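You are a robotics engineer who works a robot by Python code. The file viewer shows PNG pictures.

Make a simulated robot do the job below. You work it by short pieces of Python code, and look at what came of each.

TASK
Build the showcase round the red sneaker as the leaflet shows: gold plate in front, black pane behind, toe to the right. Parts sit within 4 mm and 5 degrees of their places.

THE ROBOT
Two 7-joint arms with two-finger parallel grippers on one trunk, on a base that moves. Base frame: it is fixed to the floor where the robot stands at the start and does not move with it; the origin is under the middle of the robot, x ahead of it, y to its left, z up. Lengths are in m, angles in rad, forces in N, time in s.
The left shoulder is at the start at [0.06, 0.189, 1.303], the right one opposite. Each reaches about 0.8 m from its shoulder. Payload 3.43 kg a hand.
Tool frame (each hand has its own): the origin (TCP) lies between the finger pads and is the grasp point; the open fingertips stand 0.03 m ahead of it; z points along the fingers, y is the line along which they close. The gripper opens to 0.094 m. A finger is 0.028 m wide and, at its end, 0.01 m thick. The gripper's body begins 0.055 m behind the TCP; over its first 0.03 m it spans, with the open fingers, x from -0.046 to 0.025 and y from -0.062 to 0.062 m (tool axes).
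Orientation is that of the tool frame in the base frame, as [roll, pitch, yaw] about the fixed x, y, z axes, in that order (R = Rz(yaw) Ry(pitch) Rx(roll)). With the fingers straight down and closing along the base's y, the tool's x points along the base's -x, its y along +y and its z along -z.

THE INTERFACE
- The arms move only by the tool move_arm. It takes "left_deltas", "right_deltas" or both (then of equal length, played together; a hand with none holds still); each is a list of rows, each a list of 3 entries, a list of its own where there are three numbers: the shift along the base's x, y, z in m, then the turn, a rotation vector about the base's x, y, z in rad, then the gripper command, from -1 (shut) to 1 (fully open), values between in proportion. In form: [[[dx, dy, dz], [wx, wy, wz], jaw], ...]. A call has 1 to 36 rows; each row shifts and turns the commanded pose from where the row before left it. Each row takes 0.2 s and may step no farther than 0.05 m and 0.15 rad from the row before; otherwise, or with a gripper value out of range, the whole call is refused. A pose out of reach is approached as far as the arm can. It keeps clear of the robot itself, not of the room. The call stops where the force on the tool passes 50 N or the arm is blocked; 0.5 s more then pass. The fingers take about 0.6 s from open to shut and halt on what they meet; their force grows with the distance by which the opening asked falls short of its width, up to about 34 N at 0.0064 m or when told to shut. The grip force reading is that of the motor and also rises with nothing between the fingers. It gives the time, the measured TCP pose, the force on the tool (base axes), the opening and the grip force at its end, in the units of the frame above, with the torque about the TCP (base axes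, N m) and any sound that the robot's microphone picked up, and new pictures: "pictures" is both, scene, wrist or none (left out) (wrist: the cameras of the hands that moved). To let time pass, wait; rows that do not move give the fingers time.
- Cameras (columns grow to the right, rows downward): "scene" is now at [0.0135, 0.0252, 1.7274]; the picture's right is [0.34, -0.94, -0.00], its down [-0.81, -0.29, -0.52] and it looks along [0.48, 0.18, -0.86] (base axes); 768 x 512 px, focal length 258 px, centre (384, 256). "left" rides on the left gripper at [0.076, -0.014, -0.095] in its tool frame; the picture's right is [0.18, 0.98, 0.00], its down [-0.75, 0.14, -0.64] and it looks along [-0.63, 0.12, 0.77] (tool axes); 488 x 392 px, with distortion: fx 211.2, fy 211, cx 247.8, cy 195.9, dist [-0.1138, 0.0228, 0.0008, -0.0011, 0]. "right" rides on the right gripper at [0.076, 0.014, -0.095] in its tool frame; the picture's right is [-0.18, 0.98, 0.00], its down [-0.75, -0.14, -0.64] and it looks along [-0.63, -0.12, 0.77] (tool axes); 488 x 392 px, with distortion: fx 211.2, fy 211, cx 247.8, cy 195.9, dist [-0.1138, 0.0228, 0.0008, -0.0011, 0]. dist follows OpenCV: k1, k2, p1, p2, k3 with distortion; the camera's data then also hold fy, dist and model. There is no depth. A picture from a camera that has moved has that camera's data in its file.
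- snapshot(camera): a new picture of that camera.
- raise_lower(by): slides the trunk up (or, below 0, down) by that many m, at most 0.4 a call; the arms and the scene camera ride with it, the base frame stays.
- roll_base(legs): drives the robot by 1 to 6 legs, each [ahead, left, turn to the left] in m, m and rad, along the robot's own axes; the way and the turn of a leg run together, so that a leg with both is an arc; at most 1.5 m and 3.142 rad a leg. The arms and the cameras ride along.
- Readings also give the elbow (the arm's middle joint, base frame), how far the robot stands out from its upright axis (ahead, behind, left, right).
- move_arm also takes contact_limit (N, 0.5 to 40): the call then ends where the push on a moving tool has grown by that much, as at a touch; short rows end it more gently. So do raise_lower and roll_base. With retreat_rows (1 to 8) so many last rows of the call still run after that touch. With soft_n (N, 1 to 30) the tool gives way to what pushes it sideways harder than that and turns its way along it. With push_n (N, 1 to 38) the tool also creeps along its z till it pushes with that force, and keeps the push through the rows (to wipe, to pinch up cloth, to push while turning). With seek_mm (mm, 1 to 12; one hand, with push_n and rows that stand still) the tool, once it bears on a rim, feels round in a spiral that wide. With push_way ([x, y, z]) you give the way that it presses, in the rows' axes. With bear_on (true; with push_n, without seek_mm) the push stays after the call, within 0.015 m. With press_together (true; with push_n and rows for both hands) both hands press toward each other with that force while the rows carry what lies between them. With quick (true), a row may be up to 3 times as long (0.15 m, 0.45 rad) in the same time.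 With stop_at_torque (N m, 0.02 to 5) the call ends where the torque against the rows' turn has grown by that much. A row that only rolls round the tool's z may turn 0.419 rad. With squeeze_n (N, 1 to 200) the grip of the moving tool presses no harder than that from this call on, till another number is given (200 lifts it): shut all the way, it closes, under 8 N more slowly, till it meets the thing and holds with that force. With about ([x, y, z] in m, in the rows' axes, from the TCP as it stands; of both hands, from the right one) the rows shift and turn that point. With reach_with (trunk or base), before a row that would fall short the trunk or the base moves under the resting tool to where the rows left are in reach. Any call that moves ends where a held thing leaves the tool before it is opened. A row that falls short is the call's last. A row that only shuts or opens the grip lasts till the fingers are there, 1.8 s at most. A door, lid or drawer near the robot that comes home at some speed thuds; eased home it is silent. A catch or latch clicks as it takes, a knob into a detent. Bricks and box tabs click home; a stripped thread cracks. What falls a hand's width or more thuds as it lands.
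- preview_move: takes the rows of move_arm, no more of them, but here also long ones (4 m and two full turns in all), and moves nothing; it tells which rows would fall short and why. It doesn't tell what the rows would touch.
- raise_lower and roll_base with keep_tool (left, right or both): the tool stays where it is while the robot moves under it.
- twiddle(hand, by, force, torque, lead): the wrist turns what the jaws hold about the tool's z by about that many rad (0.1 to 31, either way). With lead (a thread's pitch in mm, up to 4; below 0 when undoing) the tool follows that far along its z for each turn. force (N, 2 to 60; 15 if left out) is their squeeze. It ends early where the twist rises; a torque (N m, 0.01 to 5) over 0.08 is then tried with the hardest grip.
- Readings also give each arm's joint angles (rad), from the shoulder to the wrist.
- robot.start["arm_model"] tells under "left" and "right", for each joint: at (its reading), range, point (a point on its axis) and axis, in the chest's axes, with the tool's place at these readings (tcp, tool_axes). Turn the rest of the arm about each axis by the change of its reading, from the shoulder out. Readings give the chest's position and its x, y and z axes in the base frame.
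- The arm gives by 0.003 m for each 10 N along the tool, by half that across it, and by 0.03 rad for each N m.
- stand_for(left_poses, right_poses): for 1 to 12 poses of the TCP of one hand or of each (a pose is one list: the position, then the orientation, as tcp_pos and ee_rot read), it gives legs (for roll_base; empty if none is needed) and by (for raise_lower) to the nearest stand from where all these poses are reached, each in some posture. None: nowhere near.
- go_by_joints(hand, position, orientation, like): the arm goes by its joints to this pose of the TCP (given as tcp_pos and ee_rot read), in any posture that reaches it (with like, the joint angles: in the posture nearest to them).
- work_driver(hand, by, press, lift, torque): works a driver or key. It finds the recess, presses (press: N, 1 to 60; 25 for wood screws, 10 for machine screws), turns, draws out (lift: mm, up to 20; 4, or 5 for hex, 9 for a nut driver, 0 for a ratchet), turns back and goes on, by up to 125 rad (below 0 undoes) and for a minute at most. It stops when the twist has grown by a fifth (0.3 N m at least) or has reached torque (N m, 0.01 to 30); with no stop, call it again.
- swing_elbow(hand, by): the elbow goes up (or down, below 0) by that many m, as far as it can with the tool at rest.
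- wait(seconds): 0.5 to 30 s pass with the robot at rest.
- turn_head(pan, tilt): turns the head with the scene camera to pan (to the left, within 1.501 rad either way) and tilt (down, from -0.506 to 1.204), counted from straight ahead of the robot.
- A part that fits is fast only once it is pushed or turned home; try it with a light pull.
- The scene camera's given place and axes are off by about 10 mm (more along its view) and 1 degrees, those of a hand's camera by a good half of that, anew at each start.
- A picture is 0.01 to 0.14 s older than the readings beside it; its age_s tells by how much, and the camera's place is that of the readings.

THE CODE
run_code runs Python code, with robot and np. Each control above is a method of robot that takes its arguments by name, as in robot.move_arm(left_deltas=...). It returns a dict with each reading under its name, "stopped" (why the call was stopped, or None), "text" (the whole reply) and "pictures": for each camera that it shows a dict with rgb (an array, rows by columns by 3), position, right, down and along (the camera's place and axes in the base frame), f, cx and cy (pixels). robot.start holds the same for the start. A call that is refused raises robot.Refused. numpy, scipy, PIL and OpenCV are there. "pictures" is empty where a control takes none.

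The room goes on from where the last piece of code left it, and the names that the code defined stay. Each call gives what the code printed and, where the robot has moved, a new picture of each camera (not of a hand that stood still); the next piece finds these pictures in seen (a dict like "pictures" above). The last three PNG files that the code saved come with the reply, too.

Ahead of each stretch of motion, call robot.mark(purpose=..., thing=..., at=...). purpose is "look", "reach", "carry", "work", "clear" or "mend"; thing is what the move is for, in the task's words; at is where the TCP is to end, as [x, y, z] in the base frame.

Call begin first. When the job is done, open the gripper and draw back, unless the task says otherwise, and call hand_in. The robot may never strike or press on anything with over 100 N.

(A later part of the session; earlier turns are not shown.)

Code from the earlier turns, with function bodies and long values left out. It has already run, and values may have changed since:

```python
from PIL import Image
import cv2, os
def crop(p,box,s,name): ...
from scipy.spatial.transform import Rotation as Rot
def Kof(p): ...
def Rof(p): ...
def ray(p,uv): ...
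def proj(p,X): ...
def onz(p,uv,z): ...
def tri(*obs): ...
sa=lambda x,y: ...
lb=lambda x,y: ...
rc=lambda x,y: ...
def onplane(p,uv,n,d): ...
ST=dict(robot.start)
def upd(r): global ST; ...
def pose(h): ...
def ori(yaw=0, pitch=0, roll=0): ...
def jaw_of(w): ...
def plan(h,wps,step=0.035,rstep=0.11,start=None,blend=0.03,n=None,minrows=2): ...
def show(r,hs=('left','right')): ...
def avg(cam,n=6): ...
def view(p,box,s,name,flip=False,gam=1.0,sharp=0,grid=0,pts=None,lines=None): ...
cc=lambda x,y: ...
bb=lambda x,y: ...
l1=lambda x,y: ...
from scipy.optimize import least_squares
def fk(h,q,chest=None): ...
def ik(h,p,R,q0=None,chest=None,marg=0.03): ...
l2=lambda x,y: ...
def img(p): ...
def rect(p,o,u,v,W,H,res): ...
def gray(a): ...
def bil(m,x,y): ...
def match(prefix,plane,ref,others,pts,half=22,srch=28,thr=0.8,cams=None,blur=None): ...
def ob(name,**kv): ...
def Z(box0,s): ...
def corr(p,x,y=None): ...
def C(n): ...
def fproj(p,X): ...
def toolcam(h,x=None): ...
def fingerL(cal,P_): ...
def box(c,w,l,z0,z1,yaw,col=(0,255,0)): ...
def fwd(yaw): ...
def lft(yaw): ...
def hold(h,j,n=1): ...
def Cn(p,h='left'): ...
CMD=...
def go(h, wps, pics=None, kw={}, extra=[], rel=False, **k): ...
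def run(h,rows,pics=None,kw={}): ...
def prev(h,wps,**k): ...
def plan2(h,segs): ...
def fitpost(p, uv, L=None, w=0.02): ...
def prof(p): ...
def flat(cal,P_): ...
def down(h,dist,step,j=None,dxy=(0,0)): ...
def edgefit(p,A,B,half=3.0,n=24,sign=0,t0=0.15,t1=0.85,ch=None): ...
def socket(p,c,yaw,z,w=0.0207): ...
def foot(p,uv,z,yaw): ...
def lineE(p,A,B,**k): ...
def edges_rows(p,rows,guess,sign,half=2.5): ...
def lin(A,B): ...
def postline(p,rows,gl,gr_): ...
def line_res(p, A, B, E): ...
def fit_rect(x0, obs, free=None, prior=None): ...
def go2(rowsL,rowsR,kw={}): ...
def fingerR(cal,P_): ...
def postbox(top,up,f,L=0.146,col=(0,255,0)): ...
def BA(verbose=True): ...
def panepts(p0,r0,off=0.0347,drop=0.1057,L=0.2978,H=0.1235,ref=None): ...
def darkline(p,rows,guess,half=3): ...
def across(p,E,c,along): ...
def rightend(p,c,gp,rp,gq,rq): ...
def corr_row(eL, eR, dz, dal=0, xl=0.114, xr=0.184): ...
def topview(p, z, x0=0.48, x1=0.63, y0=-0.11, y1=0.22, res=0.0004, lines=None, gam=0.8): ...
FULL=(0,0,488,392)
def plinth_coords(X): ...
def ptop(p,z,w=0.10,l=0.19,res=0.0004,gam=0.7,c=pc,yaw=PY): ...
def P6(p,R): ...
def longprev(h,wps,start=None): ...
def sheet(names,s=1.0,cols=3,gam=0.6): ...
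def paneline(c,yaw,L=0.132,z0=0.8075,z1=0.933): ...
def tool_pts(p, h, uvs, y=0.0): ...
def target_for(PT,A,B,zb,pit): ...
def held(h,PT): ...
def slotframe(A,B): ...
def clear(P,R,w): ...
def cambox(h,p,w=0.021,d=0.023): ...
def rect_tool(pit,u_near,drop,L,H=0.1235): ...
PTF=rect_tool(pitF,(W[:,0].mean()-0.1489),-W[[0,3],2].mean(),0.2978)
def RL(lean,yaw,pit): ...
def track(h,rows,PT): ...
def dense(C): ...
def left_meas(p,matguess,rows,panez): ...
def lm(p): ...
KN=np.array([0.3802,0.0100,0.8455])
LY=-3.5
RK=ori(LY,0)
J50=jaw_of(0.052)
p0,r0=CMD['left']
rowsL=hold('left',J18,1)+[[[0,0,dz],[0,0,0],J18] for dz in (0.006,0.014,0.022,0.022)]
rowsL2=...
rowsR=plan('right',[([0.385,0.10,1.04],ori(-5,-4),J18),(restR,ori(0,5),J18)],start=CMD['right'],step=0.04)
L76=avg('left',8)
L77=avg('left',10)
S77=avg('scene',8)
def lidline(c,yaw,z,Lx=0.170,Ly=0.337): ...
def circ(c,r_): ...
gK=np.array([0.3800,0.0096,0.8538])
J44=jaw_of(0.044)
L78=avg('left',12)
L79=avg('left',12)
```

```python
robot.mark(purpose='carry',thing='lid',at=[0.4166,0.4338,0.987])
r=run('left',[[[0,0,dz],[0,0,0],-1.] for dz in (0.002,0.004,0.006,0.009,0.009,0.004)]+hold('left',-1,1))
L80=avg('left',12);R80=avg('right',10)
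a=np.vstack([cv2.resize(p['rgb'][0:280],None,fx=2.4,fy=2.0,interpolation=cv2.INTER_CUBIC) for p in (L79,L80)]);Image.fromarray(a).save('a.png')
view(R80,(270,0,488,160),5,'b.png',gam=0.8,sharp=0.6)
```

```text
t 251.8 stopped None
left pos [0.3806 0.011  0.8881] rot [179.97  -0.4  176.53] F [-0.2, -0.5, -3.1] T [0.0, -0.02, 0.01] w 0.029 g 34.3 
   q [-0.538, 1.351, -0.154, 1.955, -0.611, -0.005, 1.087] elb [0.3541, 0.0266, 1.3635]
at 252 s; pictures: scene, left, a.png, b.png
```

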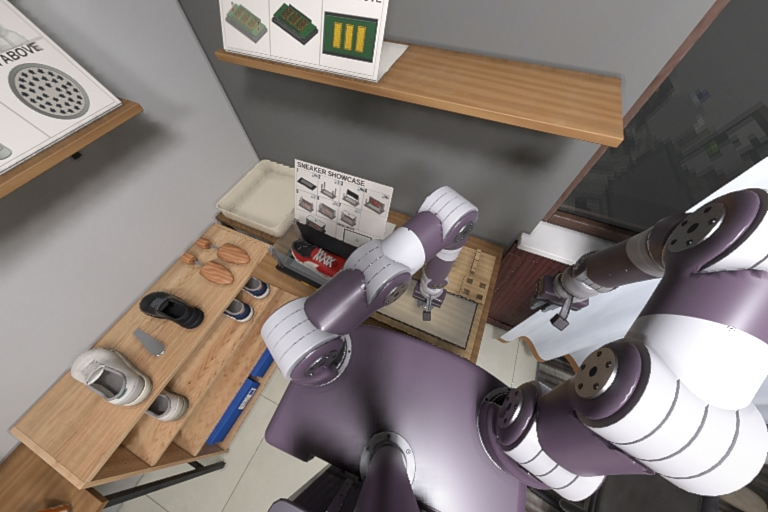

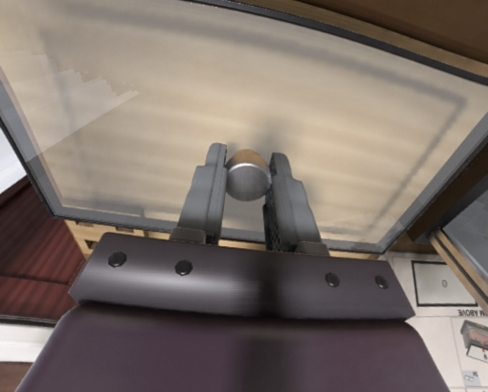

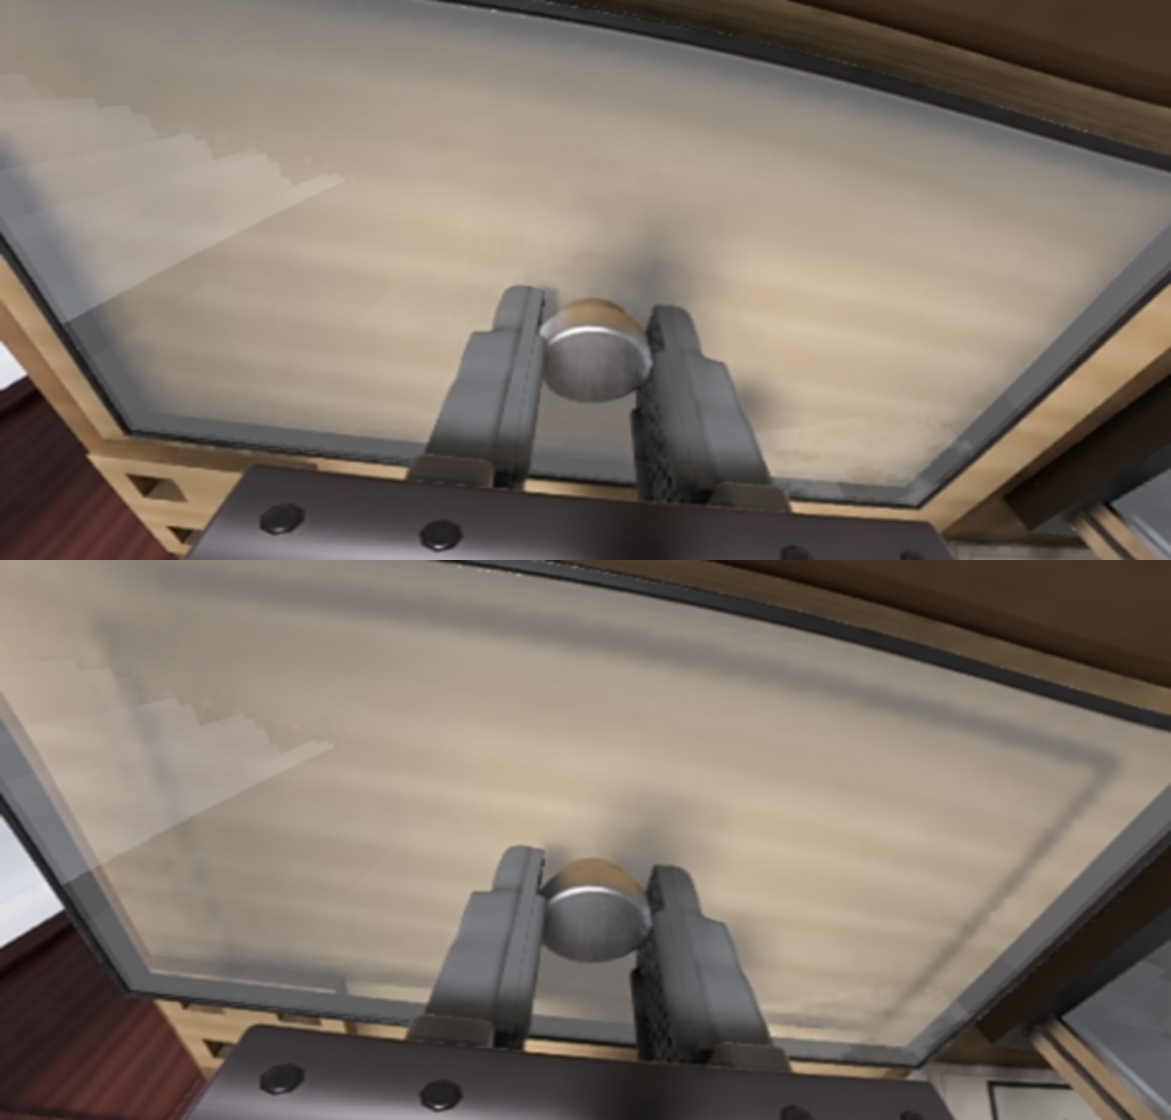

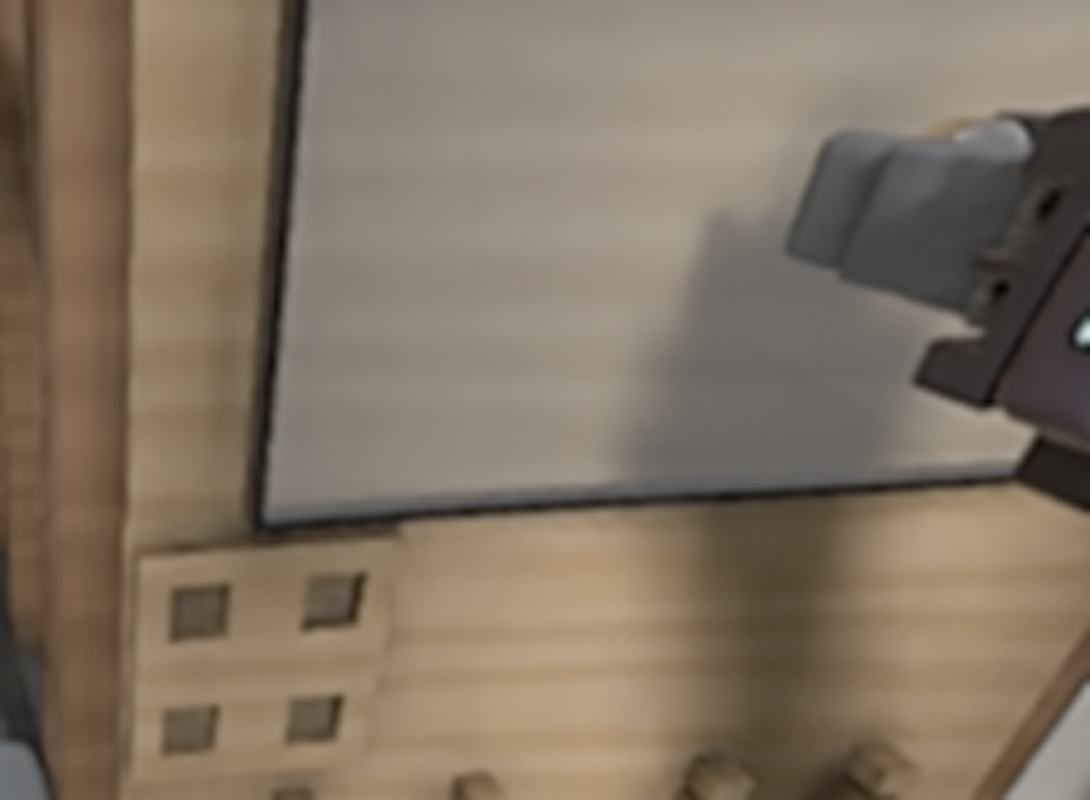

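```python
RKt=ori(-7,-0.5);hov=np.array([0.416,0.4338,1.006])
wps=[([0.383,0.02,0.98],ori(-3.5,-0.5),-1),([0.388,0.075,1.04],ori(-4,-0.5),-1),([0.413,0.39,1.04],RKt,-1),(hov+[0,0,0.012],RKt,-1),(hov,RKt,-1)]
prev('left',wps,step=0.028,blend=0.025)
T_=track('left',plan('left',wps,start=CMD['left'],step=0.028,blend=0.025),PTF);print([(round(t[0][1]+0.17,3),round(t[0][2]-0.0453,3)) for t in T_][:10])
r=go('left',wps,step=0.028,blend=0.025,extra=hold('left',-1,1))
L81=avg('left',14);S81=avg('scene',8)
view(Cn(L81),FULL,2.6,'a.png',gam=0.7,sharp=0.5)
view(S81,(260,190,400,310),8,'b.png',gam=0.8)
```

```text
left hand would fall short: row 2, 3, 4, 6, 15, 16, 17, 18, 19 (row 2: joint 7 at its end (1 is at the shoulder); short by 0.013 m and 0.0 rad; another posture of the arm reaches the last pose; with reach_with the robot looks for a place from which the rows are in reach)
[(np.float64(0.181), np.float64(0.855)), (np.float64(0.184), np.float64(0.883)), (np.float64(0.187), np.float64(0.91)), (np.float64(0.196), np.float64(0.935)), (np.float64(0.211), np.float64(0.957)), (np.float64(0.23), np.float64(0.978)), (np.float64(0.252), np.float64(0.991)), (np.float64(0.278), np.float64(0.995)), (np.float64(0.305), np.float64(0.995)), (np.float64(0.333), np.float64(0.995))]
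t 252.5 stopped None
left pos [0.3805 0.0133 0.9013] rot [179.97  -0.29 176.53] F [-0.3, 0.2, -2.8] T [0.04, -0.04, 0.03] w 0.029 g 33.8 
   q [-0.532, 1.318, -0.171, 2.004, -0.616, -0.003, 1.089] elb [0.3499, 0.0293, 1.3789]
at 252 s; pictures: scene, left, a.png, b.png
```

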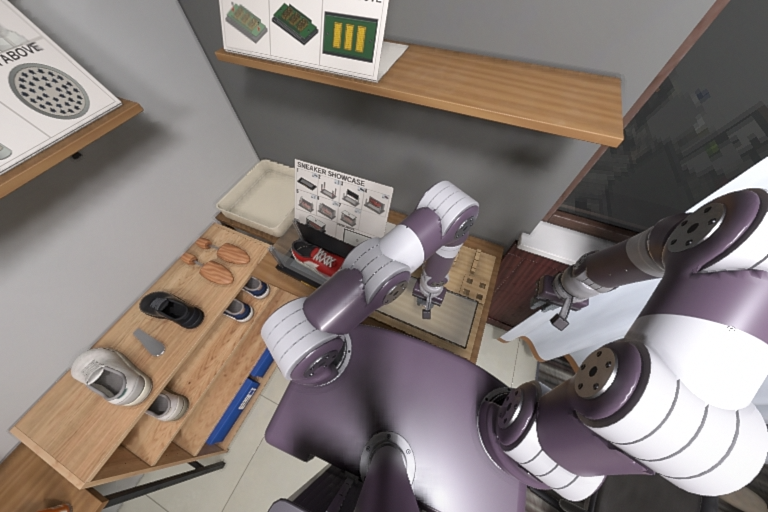

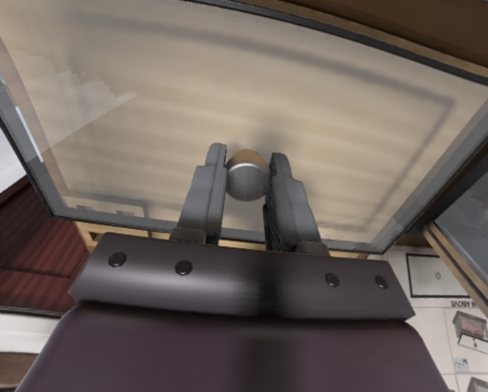

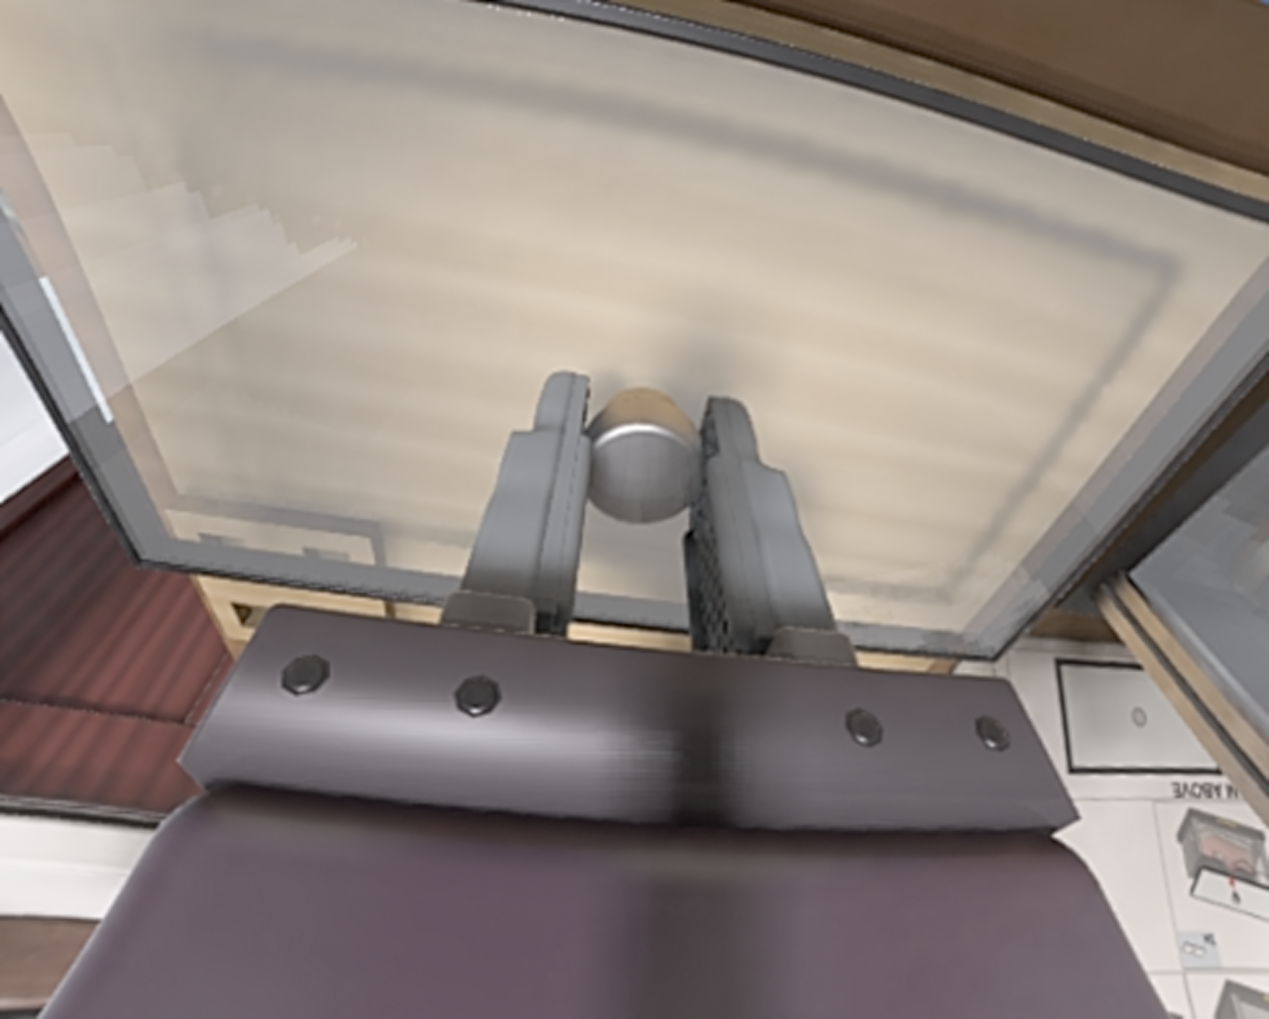

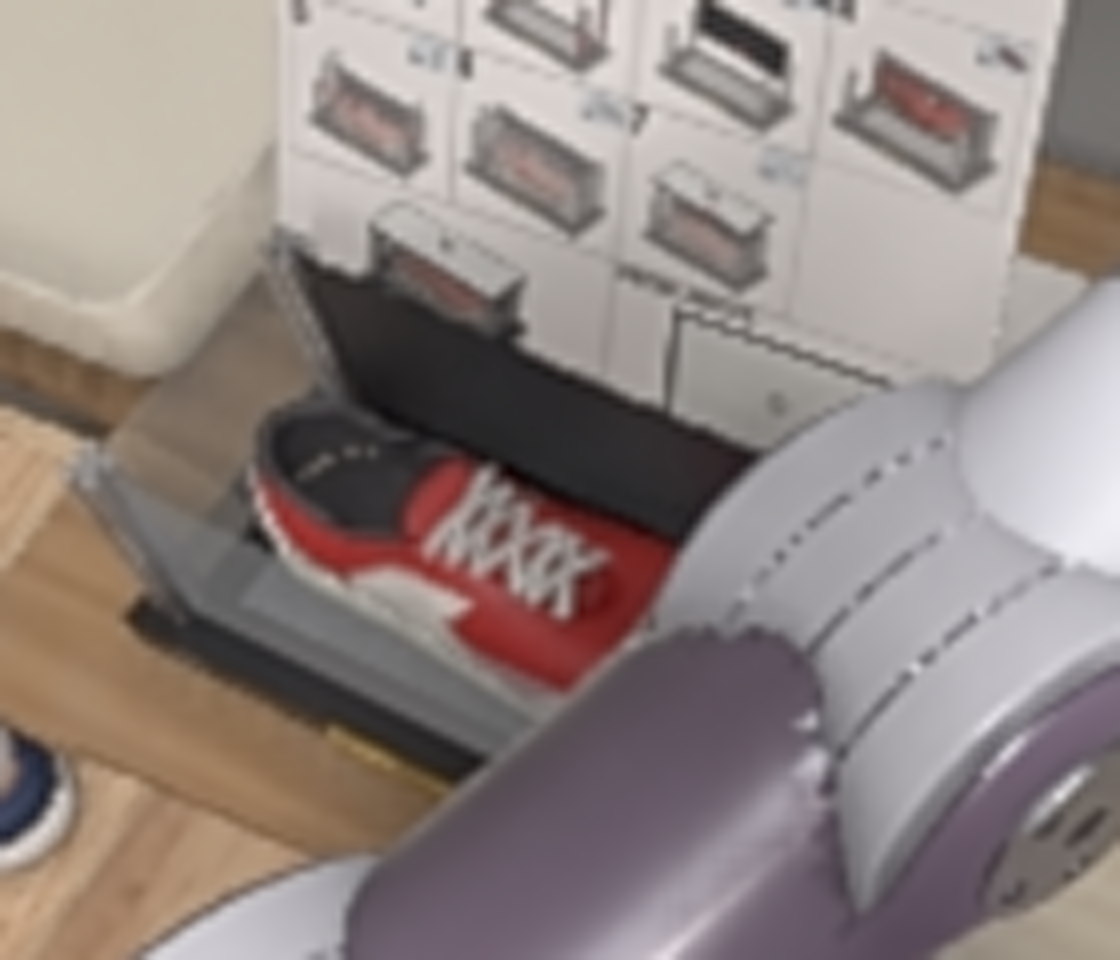

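```python
print(r['text'][-500:])
CMD['left']=pose('left')
def tryw(name,wps,**k):
    rows=plan('left',wps,start=CMD['left'],**k);t=robot.preview_move(left_deltas=rows)['text'];print(name,len(rows),t[:230]);return rows
tail=[([0.416,0.39,1.04],RKt,-1),(hov+[0,0,0.012],RKt,-1),(hov,RKt,-1)]
_=tryw('A',[([0.41,0.03,0.96],ori(-3.5,-0.5),-1),([0.43,0.075,1.04],ori(-4,-0.5),-1)]+tail,step=0.028,blend=0.025)
_=tryw('B',[([0.42,0.015,0.93],ori(-3.5,-0.5),-1),([0.45,0.07,1.04],ori(-4,-0.5),-1)]+tail,step=0.028,blend=0.025)
_=tryw('C',[([0.40,-0.01,0.95],ori(-3.5,-0.5),-1),([0.42,0.06,1.04],ori(-4,-0.5),-1)]+tail,step=0.028,blend=0.025)
_=tryw('D',[([0.39,0.04,0.95],ori(-3.5,-3),-1),([0.40,0.075,1.04],ori(-4,-3),-1)]+tail,step=0.028,blend=0.025)
_=tryw('E',[([0.383,0.02,0.98],ori(-3.5,-0.5),-1),([0.388,0.075,1.04],ori(-4,-0.5),-1)]+tail,step=0.028,blend=0.025)
```

```text
02]
right_width: 0.0174
right_grasp_force: 0.0
right_joint angles: [0.267, 0.234, 0.627, 1.909, 0.08, 0.288, -0.349]
right_elbow: [0.2553, -0.2367, 1.5344]
left joints allow a turn about the tool's z of: [6.283, -1.745]
trunk travel left (down, up): [-0.876, 0.114]
robot x, y, heading: [0.0235, -0.0014, 0.0]
stands out: [0.423, 0.238, 0.277, 0.32]
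chest position: [0.0238, -0.0008, 1.3032]
chest axes: [[1.0, 0.0, -0.0016], [0.0, 1.0, 0.0009], [0.0016, -0.0009, 1.0]]
head pan, tilt: [0.347, 1.028]
A 21 left hand would fall short: row 2, 3, 4, 5, 6, 18, 19 (row 2: joint 7 at its end (1 is at the shoulder); short by 0.028 m and 0.0 rad; another posture of the arm reaches the last pose; with reach_with the robot looks for a place f
B 21 left hand would fall short: row 1, 2, 3, 4, 5, 6 (row 1: the arm can't take that pose from this posture; short by 0.015 m and 0.0 rad; another posture of the arm reaches the last pose; with reach_with the robot looks for a place f
C 22 left hand would fall short: row 1, 2, 3, 5, 6, 17, 18, 19, 20 (row 1: the arm can't take that pose from this posture; short by 0.014 m and 0.0 rad; another posture of the arm reaches the last pose; with reach_with the robot looks 
D 20 left hand would fall short: row 2, 3, 4, 5, 17, 18 (row 2: joint 7 at its end (1 is at the shoulder); short by 0.025 m and 0.017 rad; another posture of the arm reaches the last pose; with reach_with the robot looks for a place fr
E 21 left hand would fall short: row 2, 3, 4, 6, 14, 15, 16, 17, 18, 19 (row 2: joint 7 at its end (1 is at the shoulder); short by 0.019 m and 0.0 rad; another posture of the arm reaches the last pose; with reach_with the robot looks
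at 252 s; pictures: scene
```

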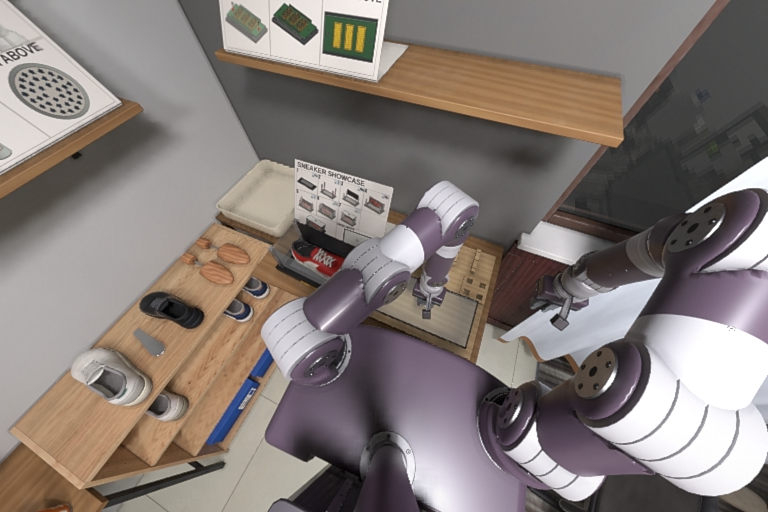

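```python
q=np.array(ST['left_joint angles']);p_a,R_a,pts=fk('left',q)
def dq_move(dq):
    p_b,R_b,_=fk('left',q+dq);return p_b-p_a,(R_b*R_a.inv()).as_rotvec()
for k in (0.03,0.06):
    dp,w=dq_move(np.array([0,0,0,0,0,k,0]));print(k,np.round(dp,4),np.round(w,4))
p0,r0=CMD['left']
def rows_from(first,wps,**k):
    p,R=p0,r0
    for w in first: p=p+np.array(w[0]);R=Rot.from_rotvec(w[1])*R
    return first+plan('left',wps,start=(p,R),**k)
for k in (0.02,0.04,0.06):
    dp,w=dq_move(np.array([0,0,0,0,0,k,0]))
    first=[[(dp+[0,0,0.002]).tolist(),w.tolist(),-1.]]
    for nm,mid in (('up',[([0.40,0.03,0.98],ori(-3.5,-1.5),-1),([0.42,0.075,1.04],ori(-4,-0.5),-1)]),('out',[([0.42,0.03,0.96],ori(-3.5,-1.5),-1),([0.43,0.075,1.04],ori(-4,-0.5),-1)])):
        rows=rows_from(first,mid+tail,step=0.028,blend=0.025);print(k,nm,robot.preview_move(left_deltas=rows)['text'][:170])
# without any tilt: small first steps in different directions
for ang in (-120,-70,-30,0,45,90):
    d=0.006*fwd(ang)
    first=[[(d+[0,0,0.002]).tolist(),[0,0,0],-1.]]*2
    rows=rows_from(first,[([0.41,0.03,0.98],ori(-3.5,-0.5),-1),([0.42,0.075,1.04],ori(-4,-0.5),-1)]+tail,step=0.028,blend=0.025);print(ang,robot.preview_move(left_deltas=rows)['text'][:170])
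```

```text
0.03 [-0.0025  0.0056  0.0001] [ 0.0274  0.0123 -0.0002]
0.06 [-0.005   0.0112  0.0004] [ 0.0547  0.0246 -0.0003]
0.02 up every row is in reach
0.02 out every row is in reach
0.04 up every row is in reach
0.04 out every row is in reach
0.06 up every row is in reach
0.06 out every row is in reach
-120 left hand would fall short: row 4, 5, 6, 7, 19, 20, 21 (row 4: joint 7 at its end (1 is at the shoulder); short by 0.028 m and 0.0 rad; another posture of the arm reaches
-70 left hand would fall short: row 1, 2, 4, 5, 6, 7, 18, 19, 20, 21 (row 1: the arm can't take that pose from this posture; short by 0.007 m and 0.0 rad; another posture of 
-30 left hand would fall short: row 1, 2, 4, 5, 6, 7, 18, 19, 20, 21 (row 1: the arm can't take that pose from this posture; short by 0.007 m and 0.0 rad; another posture of 
0 left hand would fall short: row 1, 2, 3, 4, 5, 6, 7, 18, 19, 20 (row 1: the arm can't take that pose from this posture; short by 0.007 m and 0.0 rad; another posture of t
45 left hand would fall short: row 3, 4, 5, 6, 8, 18, 19, 20 (row 3: joint 7 at its end (1 is at the shoulder); short by 0.01 m and 0.0 rad; another posture of the arm reach
90 left hand would fall short: row 3, 4, 5, 6, 8, 19, 20, 21 (row 3: the arm can't take that pose from this posture; short by 0.005 m and 0.0 rad; another posture of the arm
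at 252 s; pictures: scene
```

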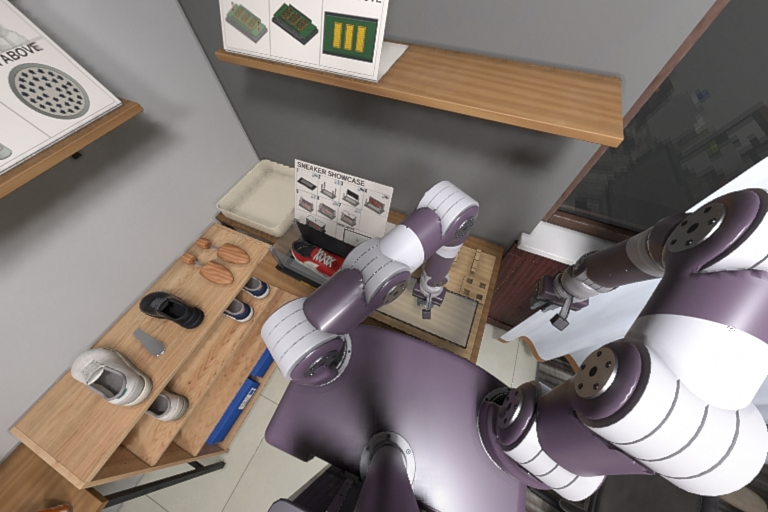

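```python
dp,w=dq_move(np.array([0,0,0,0,0,0.035,0]))
first=[[(dp+[0,0,0.006]).tolist(),w.tolist(),-1.]]
rows=rows_from(first,[([0.398,0.028,0.98],ori(-3.5,-1.5),-1),([0.415,0.075,1.04],ori(-4,-0.5),-1)]+tail,step=0.028,blend=0.025)+hold('left',-1,1)
print([(round(float(t[0][1])+0.17,3),round(float(t[0][2])-0.0453,3)) for t in track('left',rows,PTF)][:10])
t=robot.preview_move(left_deltas=rows)['text'];print(t)
if t.startswith('every'):
    robot.mark(purpose='carry',thing='lid',at=[0.4166,0.4338,0.987])
    r=run('left',rows)
    L81=avg('left',14);S81=avg('scene',8)
    view(Cn(L81),FULL,2.6,'a.png',gam=0.7,sharp=0.5)
    view(S81,(260,190,400,310),8,'b.png',gam=0.8)
```

```text
[(0.19, 0.862), (0.191, 0.876), (0.194, 0.902), (0.2, 0.928), (0.212, 0.952), (0.228, 0.973), (0.248, 0.989), (0.273, 0.995), (0.301, 0.995), (0.329, 0.995)]
every row is in reach
t 257.8 stopped None
left pos [0.4172 0.4334 1.0057] rot [-179.62   -0.97  172.8 ] F [-0.4, 0.4, -3.2] T [-0.01, 0.01, -0.01] w 0.029 g 33.7 
   q [0.63, 1.086, -0.199, 1.885, -0.016, 0.384, -0.738] elb [0.3119, 0.3585, 1.4517]
at 258 s; pictures: scene, left, a.png, b.png
```

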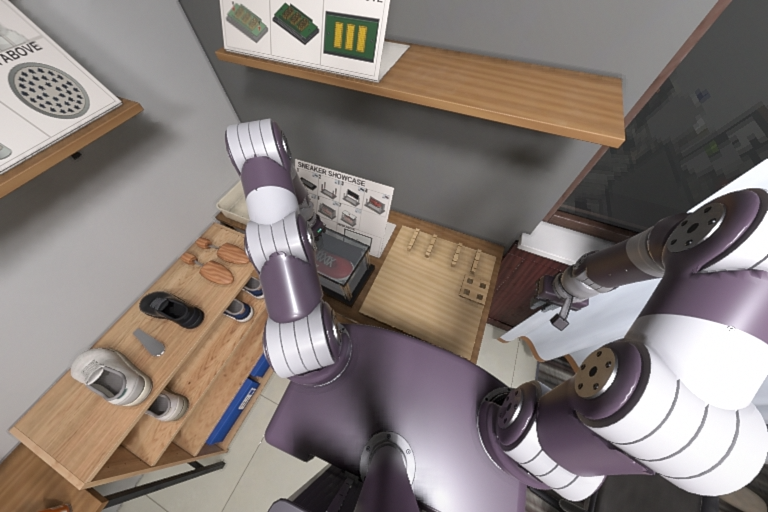

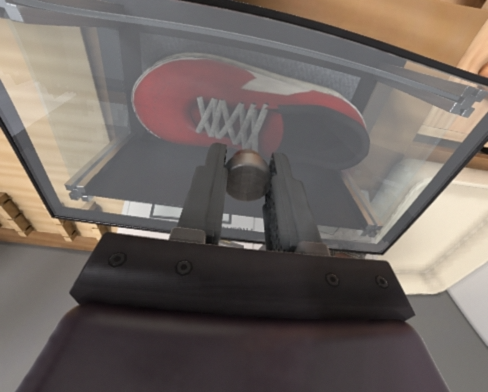

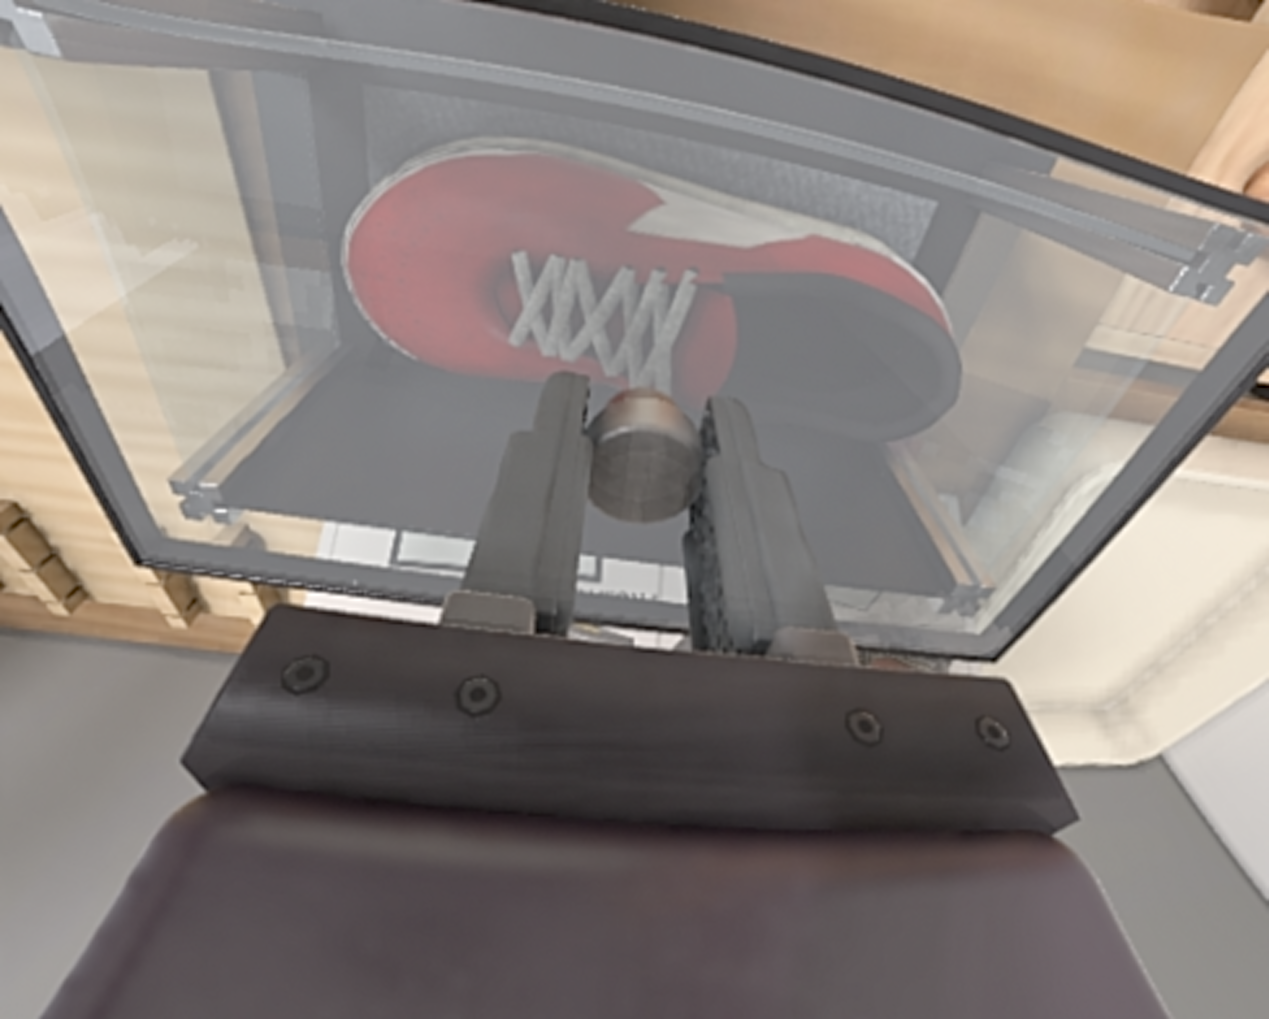

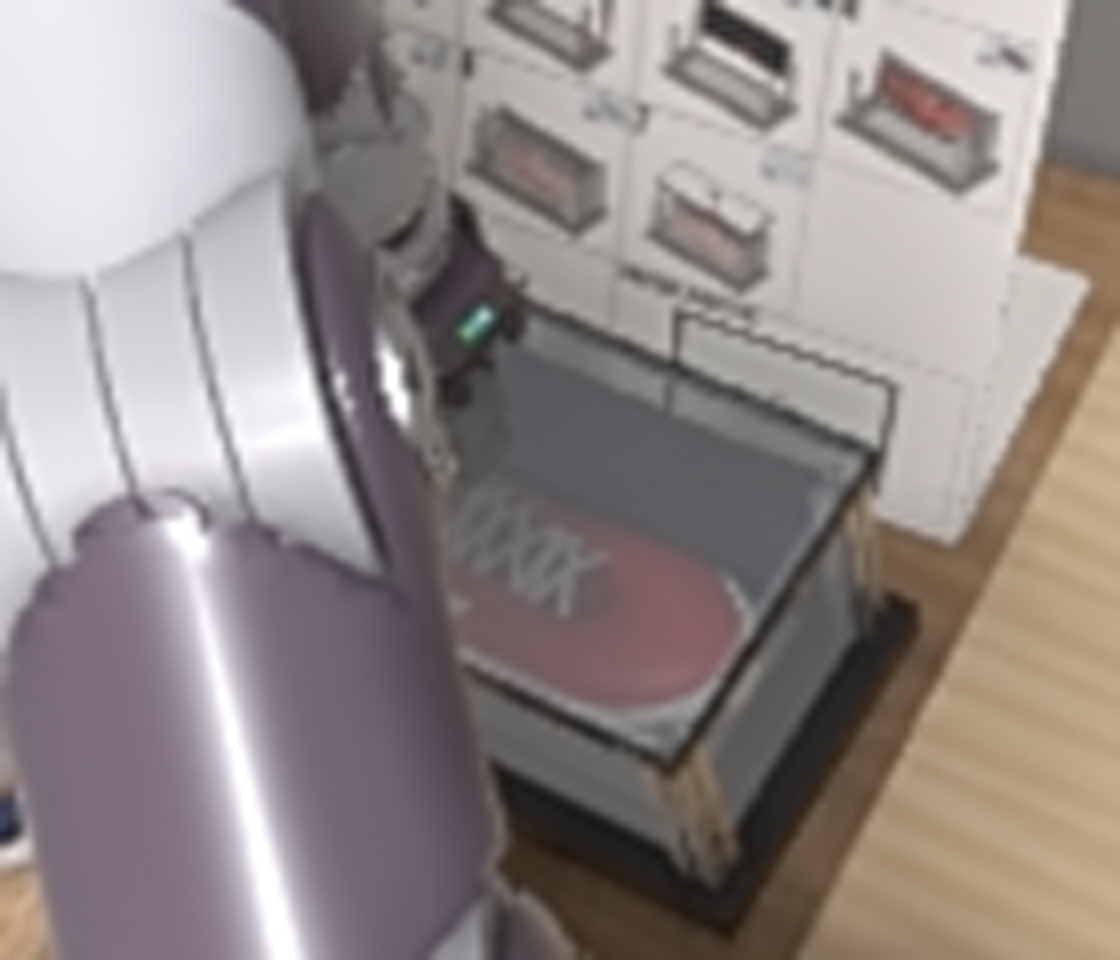

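```python
view(L81,(50,165,110,225),16,'a.png',gam=1.0,sharp=0.8,grid=4)
view(L81,(345,205,405,265),16,'b.png',gam=1.0,sharp=0.8,grid=4)
a1=L81['f32'][0:40,0:50];a2=L81['f32'][65:135,428:488]
view(L81,(428,65,488,135),14,'c.png',gam=1.0,sharp=0.8,grid=4)
```

```text
at 258 s; pictures: a.png, b.png, c.png
```

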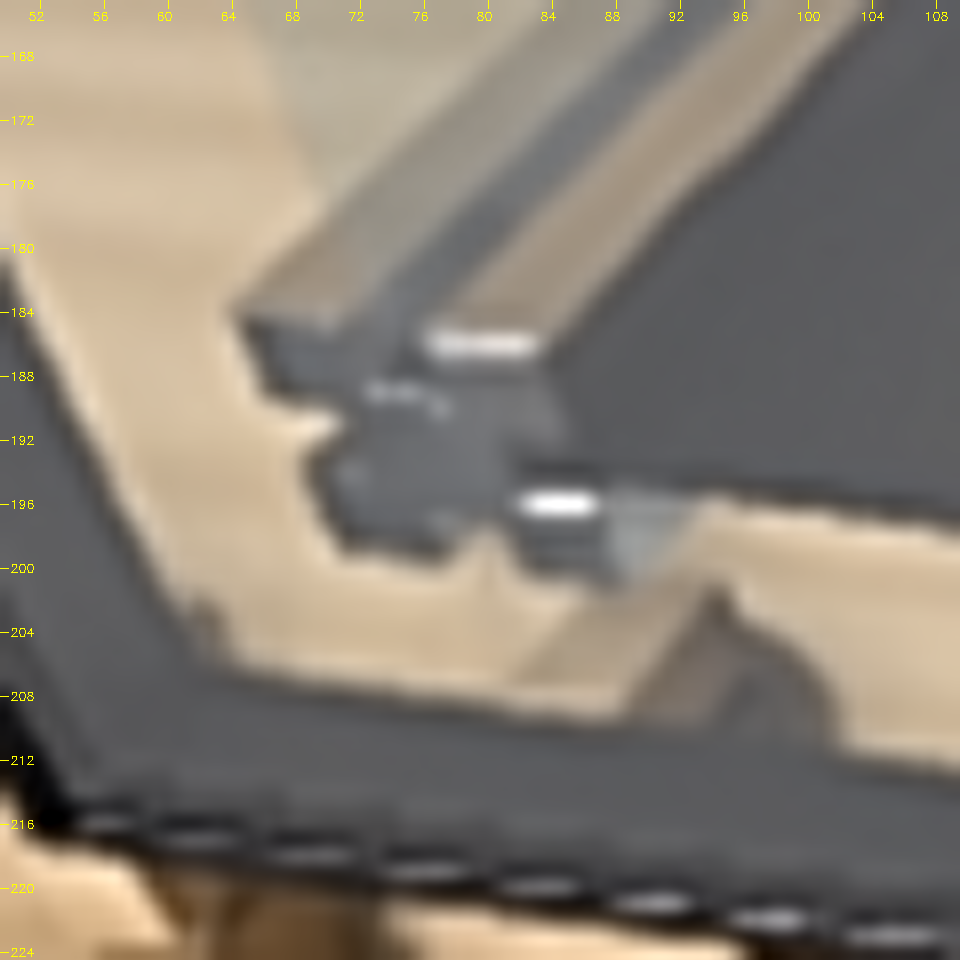

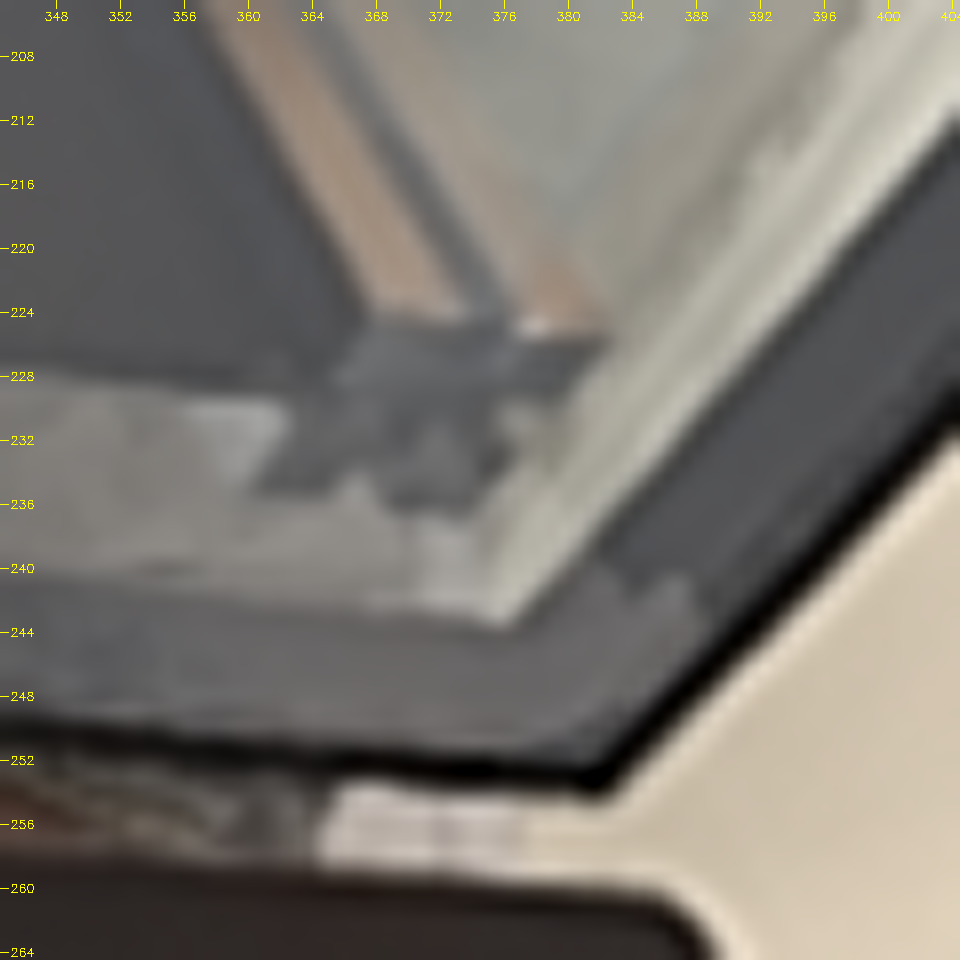

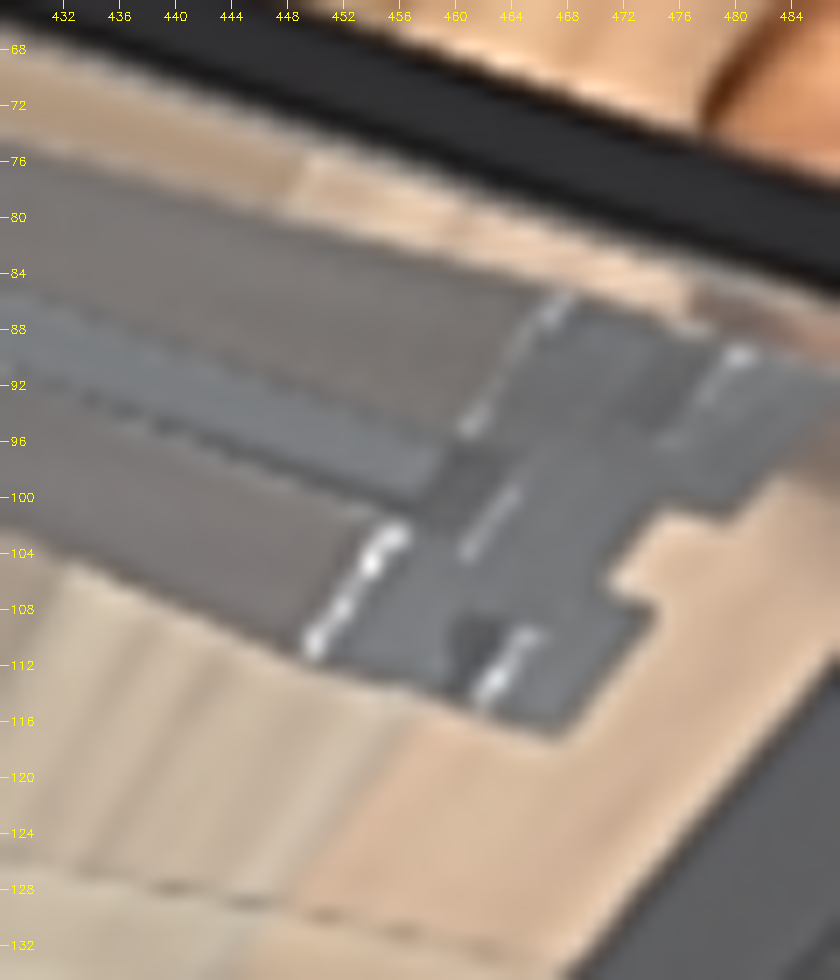

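```python
view(L81,(0,0,50,40),18,'a.png',gam=1.0,sharp=0.8,grid=4)
def lid_segs(par,dims):
    Lx,Ly,t,h=dims;c=np.array(par[:3]);R=Rot.from_euler('xyz',par[3:6])
    out={}
    for nm,(ax,sg) in dict(near=(0,-1),far=(0,1),right=(1,-1),left=(1,1)).items():
        for kind,(ins,z) in dict(o=(0,0),i=(t,-h)).items():
            hx,hy=Lx/2-ins,Ly/2-ins
            A,B=([sg*hx,-hy,z],[sg*hx,hy,z]) if ax==0 else ([-hx,sg*hy,z],[hx,sg*hy,z])
            out[nm+kind]=(c+R.apply(A),c+R.apply(B))
    return out
def handmask(uv,fing):
    u,v=uv
    if u<3 or u>484 or v<3 or v>388: return False
    if 68<u<415 and v>228+(u-100)*0.09 : return False
    if fing[0]-0.35*(v-140)<u<fing[1]+0.45*(v-150) and v>135: return False
    return True
def get_edges(q,segs,fing,half=2.0,n=40,skip=()):
    g=gray(img(q));obs=[]
    for k,(A,B) in segs.items():
        if k in skip: continue
        for t in np.linspace(0.03,0.97,n):
            X=A+(B-A)*t;uv=proj(q,X);uv2=proj(q,X+(B-A)*0.005)
            if not handmask(uv,fing): continue
            d=(uv2-uv)/np.linalg.norm(uv2-uv);nn=np.array([-d[1],d[0]])
            # normal points from the dark rim to the brighter side
            A2,B2=segs[k[:-1]+('i' if k[-1]=='o' else 'o')];other=proj(q,A2+(B2-A2)*t)
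            if nn@(uv-other)<0: nn=-nn
            s=np.arange(-half-1,half+1.01,0.25)
            v=np.mean([cv2.remap(g,*[np.float32((uv+e*d+s[:,None]*nn)[:,j])[None] for j in (0,1)],cv2.INTER_CUBIC)[0] for e in (-1.5,0,1.5)],0)
            gr=v[4:]-v[:-4];gs=s[2:-2];kk=int(np.argmax(gr))
            if gr[kk]<8 or kk in (0,len(gr)-1): continue
            lo,hi=max(kk-4,0),min(kk+5,len(gr));ww=np.maximum(gr[lo:hi]-0.3*gr[kk],0)
            obs.append((k,ray(q,uv+nn*(gs[lo:hi]@ww/ww.sum()))))
    return obs
def edge_res(q,segs,obs):
    o=q['position'];r_=[]
    for k,v in obs:
        A,B=segs[k];n=np.cross(A-o,B-o);n/=np.linalg.norm(n);r_.append(n@v*211)
    return np.array(r_)
par=np.array([0.3802,0.0095,0.8205,0,0,np.radians(-3.5)]);dims=np.array([0.171,0.337,0.003,0.013])
res={}
for nm,p,fg in (('L77',L77,(190,310)),('L78',L78,(195,305))):
    q=Cn(p);x=np.r_[par,dims]
    for it in range(3):
        obs=get_edges(q,lid_segs(x[:6],x[6:]),fg,half=3 if it==0 else 1.5)
        s=least_squares(lambda x:np.r_[edge_res(q,lid_segs(x[:6],x[6:]),obs),(x[2]-x[9]-0.8075)*2000],x,loss='soft_l1',f_scale=0.4,x_scale=0.001);x=s.x
    res[nm]=x;print(nm,len(obs),'rms',s.fun.std().round(2),np.round(x[:3],4),np.round(np.degrees(x[3:6]),2),np.round(x[6:]*1000,2))
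view(Cn(L78),FULL,2.6,'b.png',gam=0.9,lines=[np.array(v) for v in lid_segs(x[:6],x[6:]).values()])
```

```text
L77 183 rms 0.06 [0.3801 0.0084 0.8209] [-0.04  0.09 -3.48] [173.65 339.87   3.14  13.36]
L78 156 rms 0.07 [0.3797 0.0083 0.8209] [ 0.03  0.2  -3.58] [170.63 334.     2.81  13.37]
at 258 s; pictures: a.png, b.png
```

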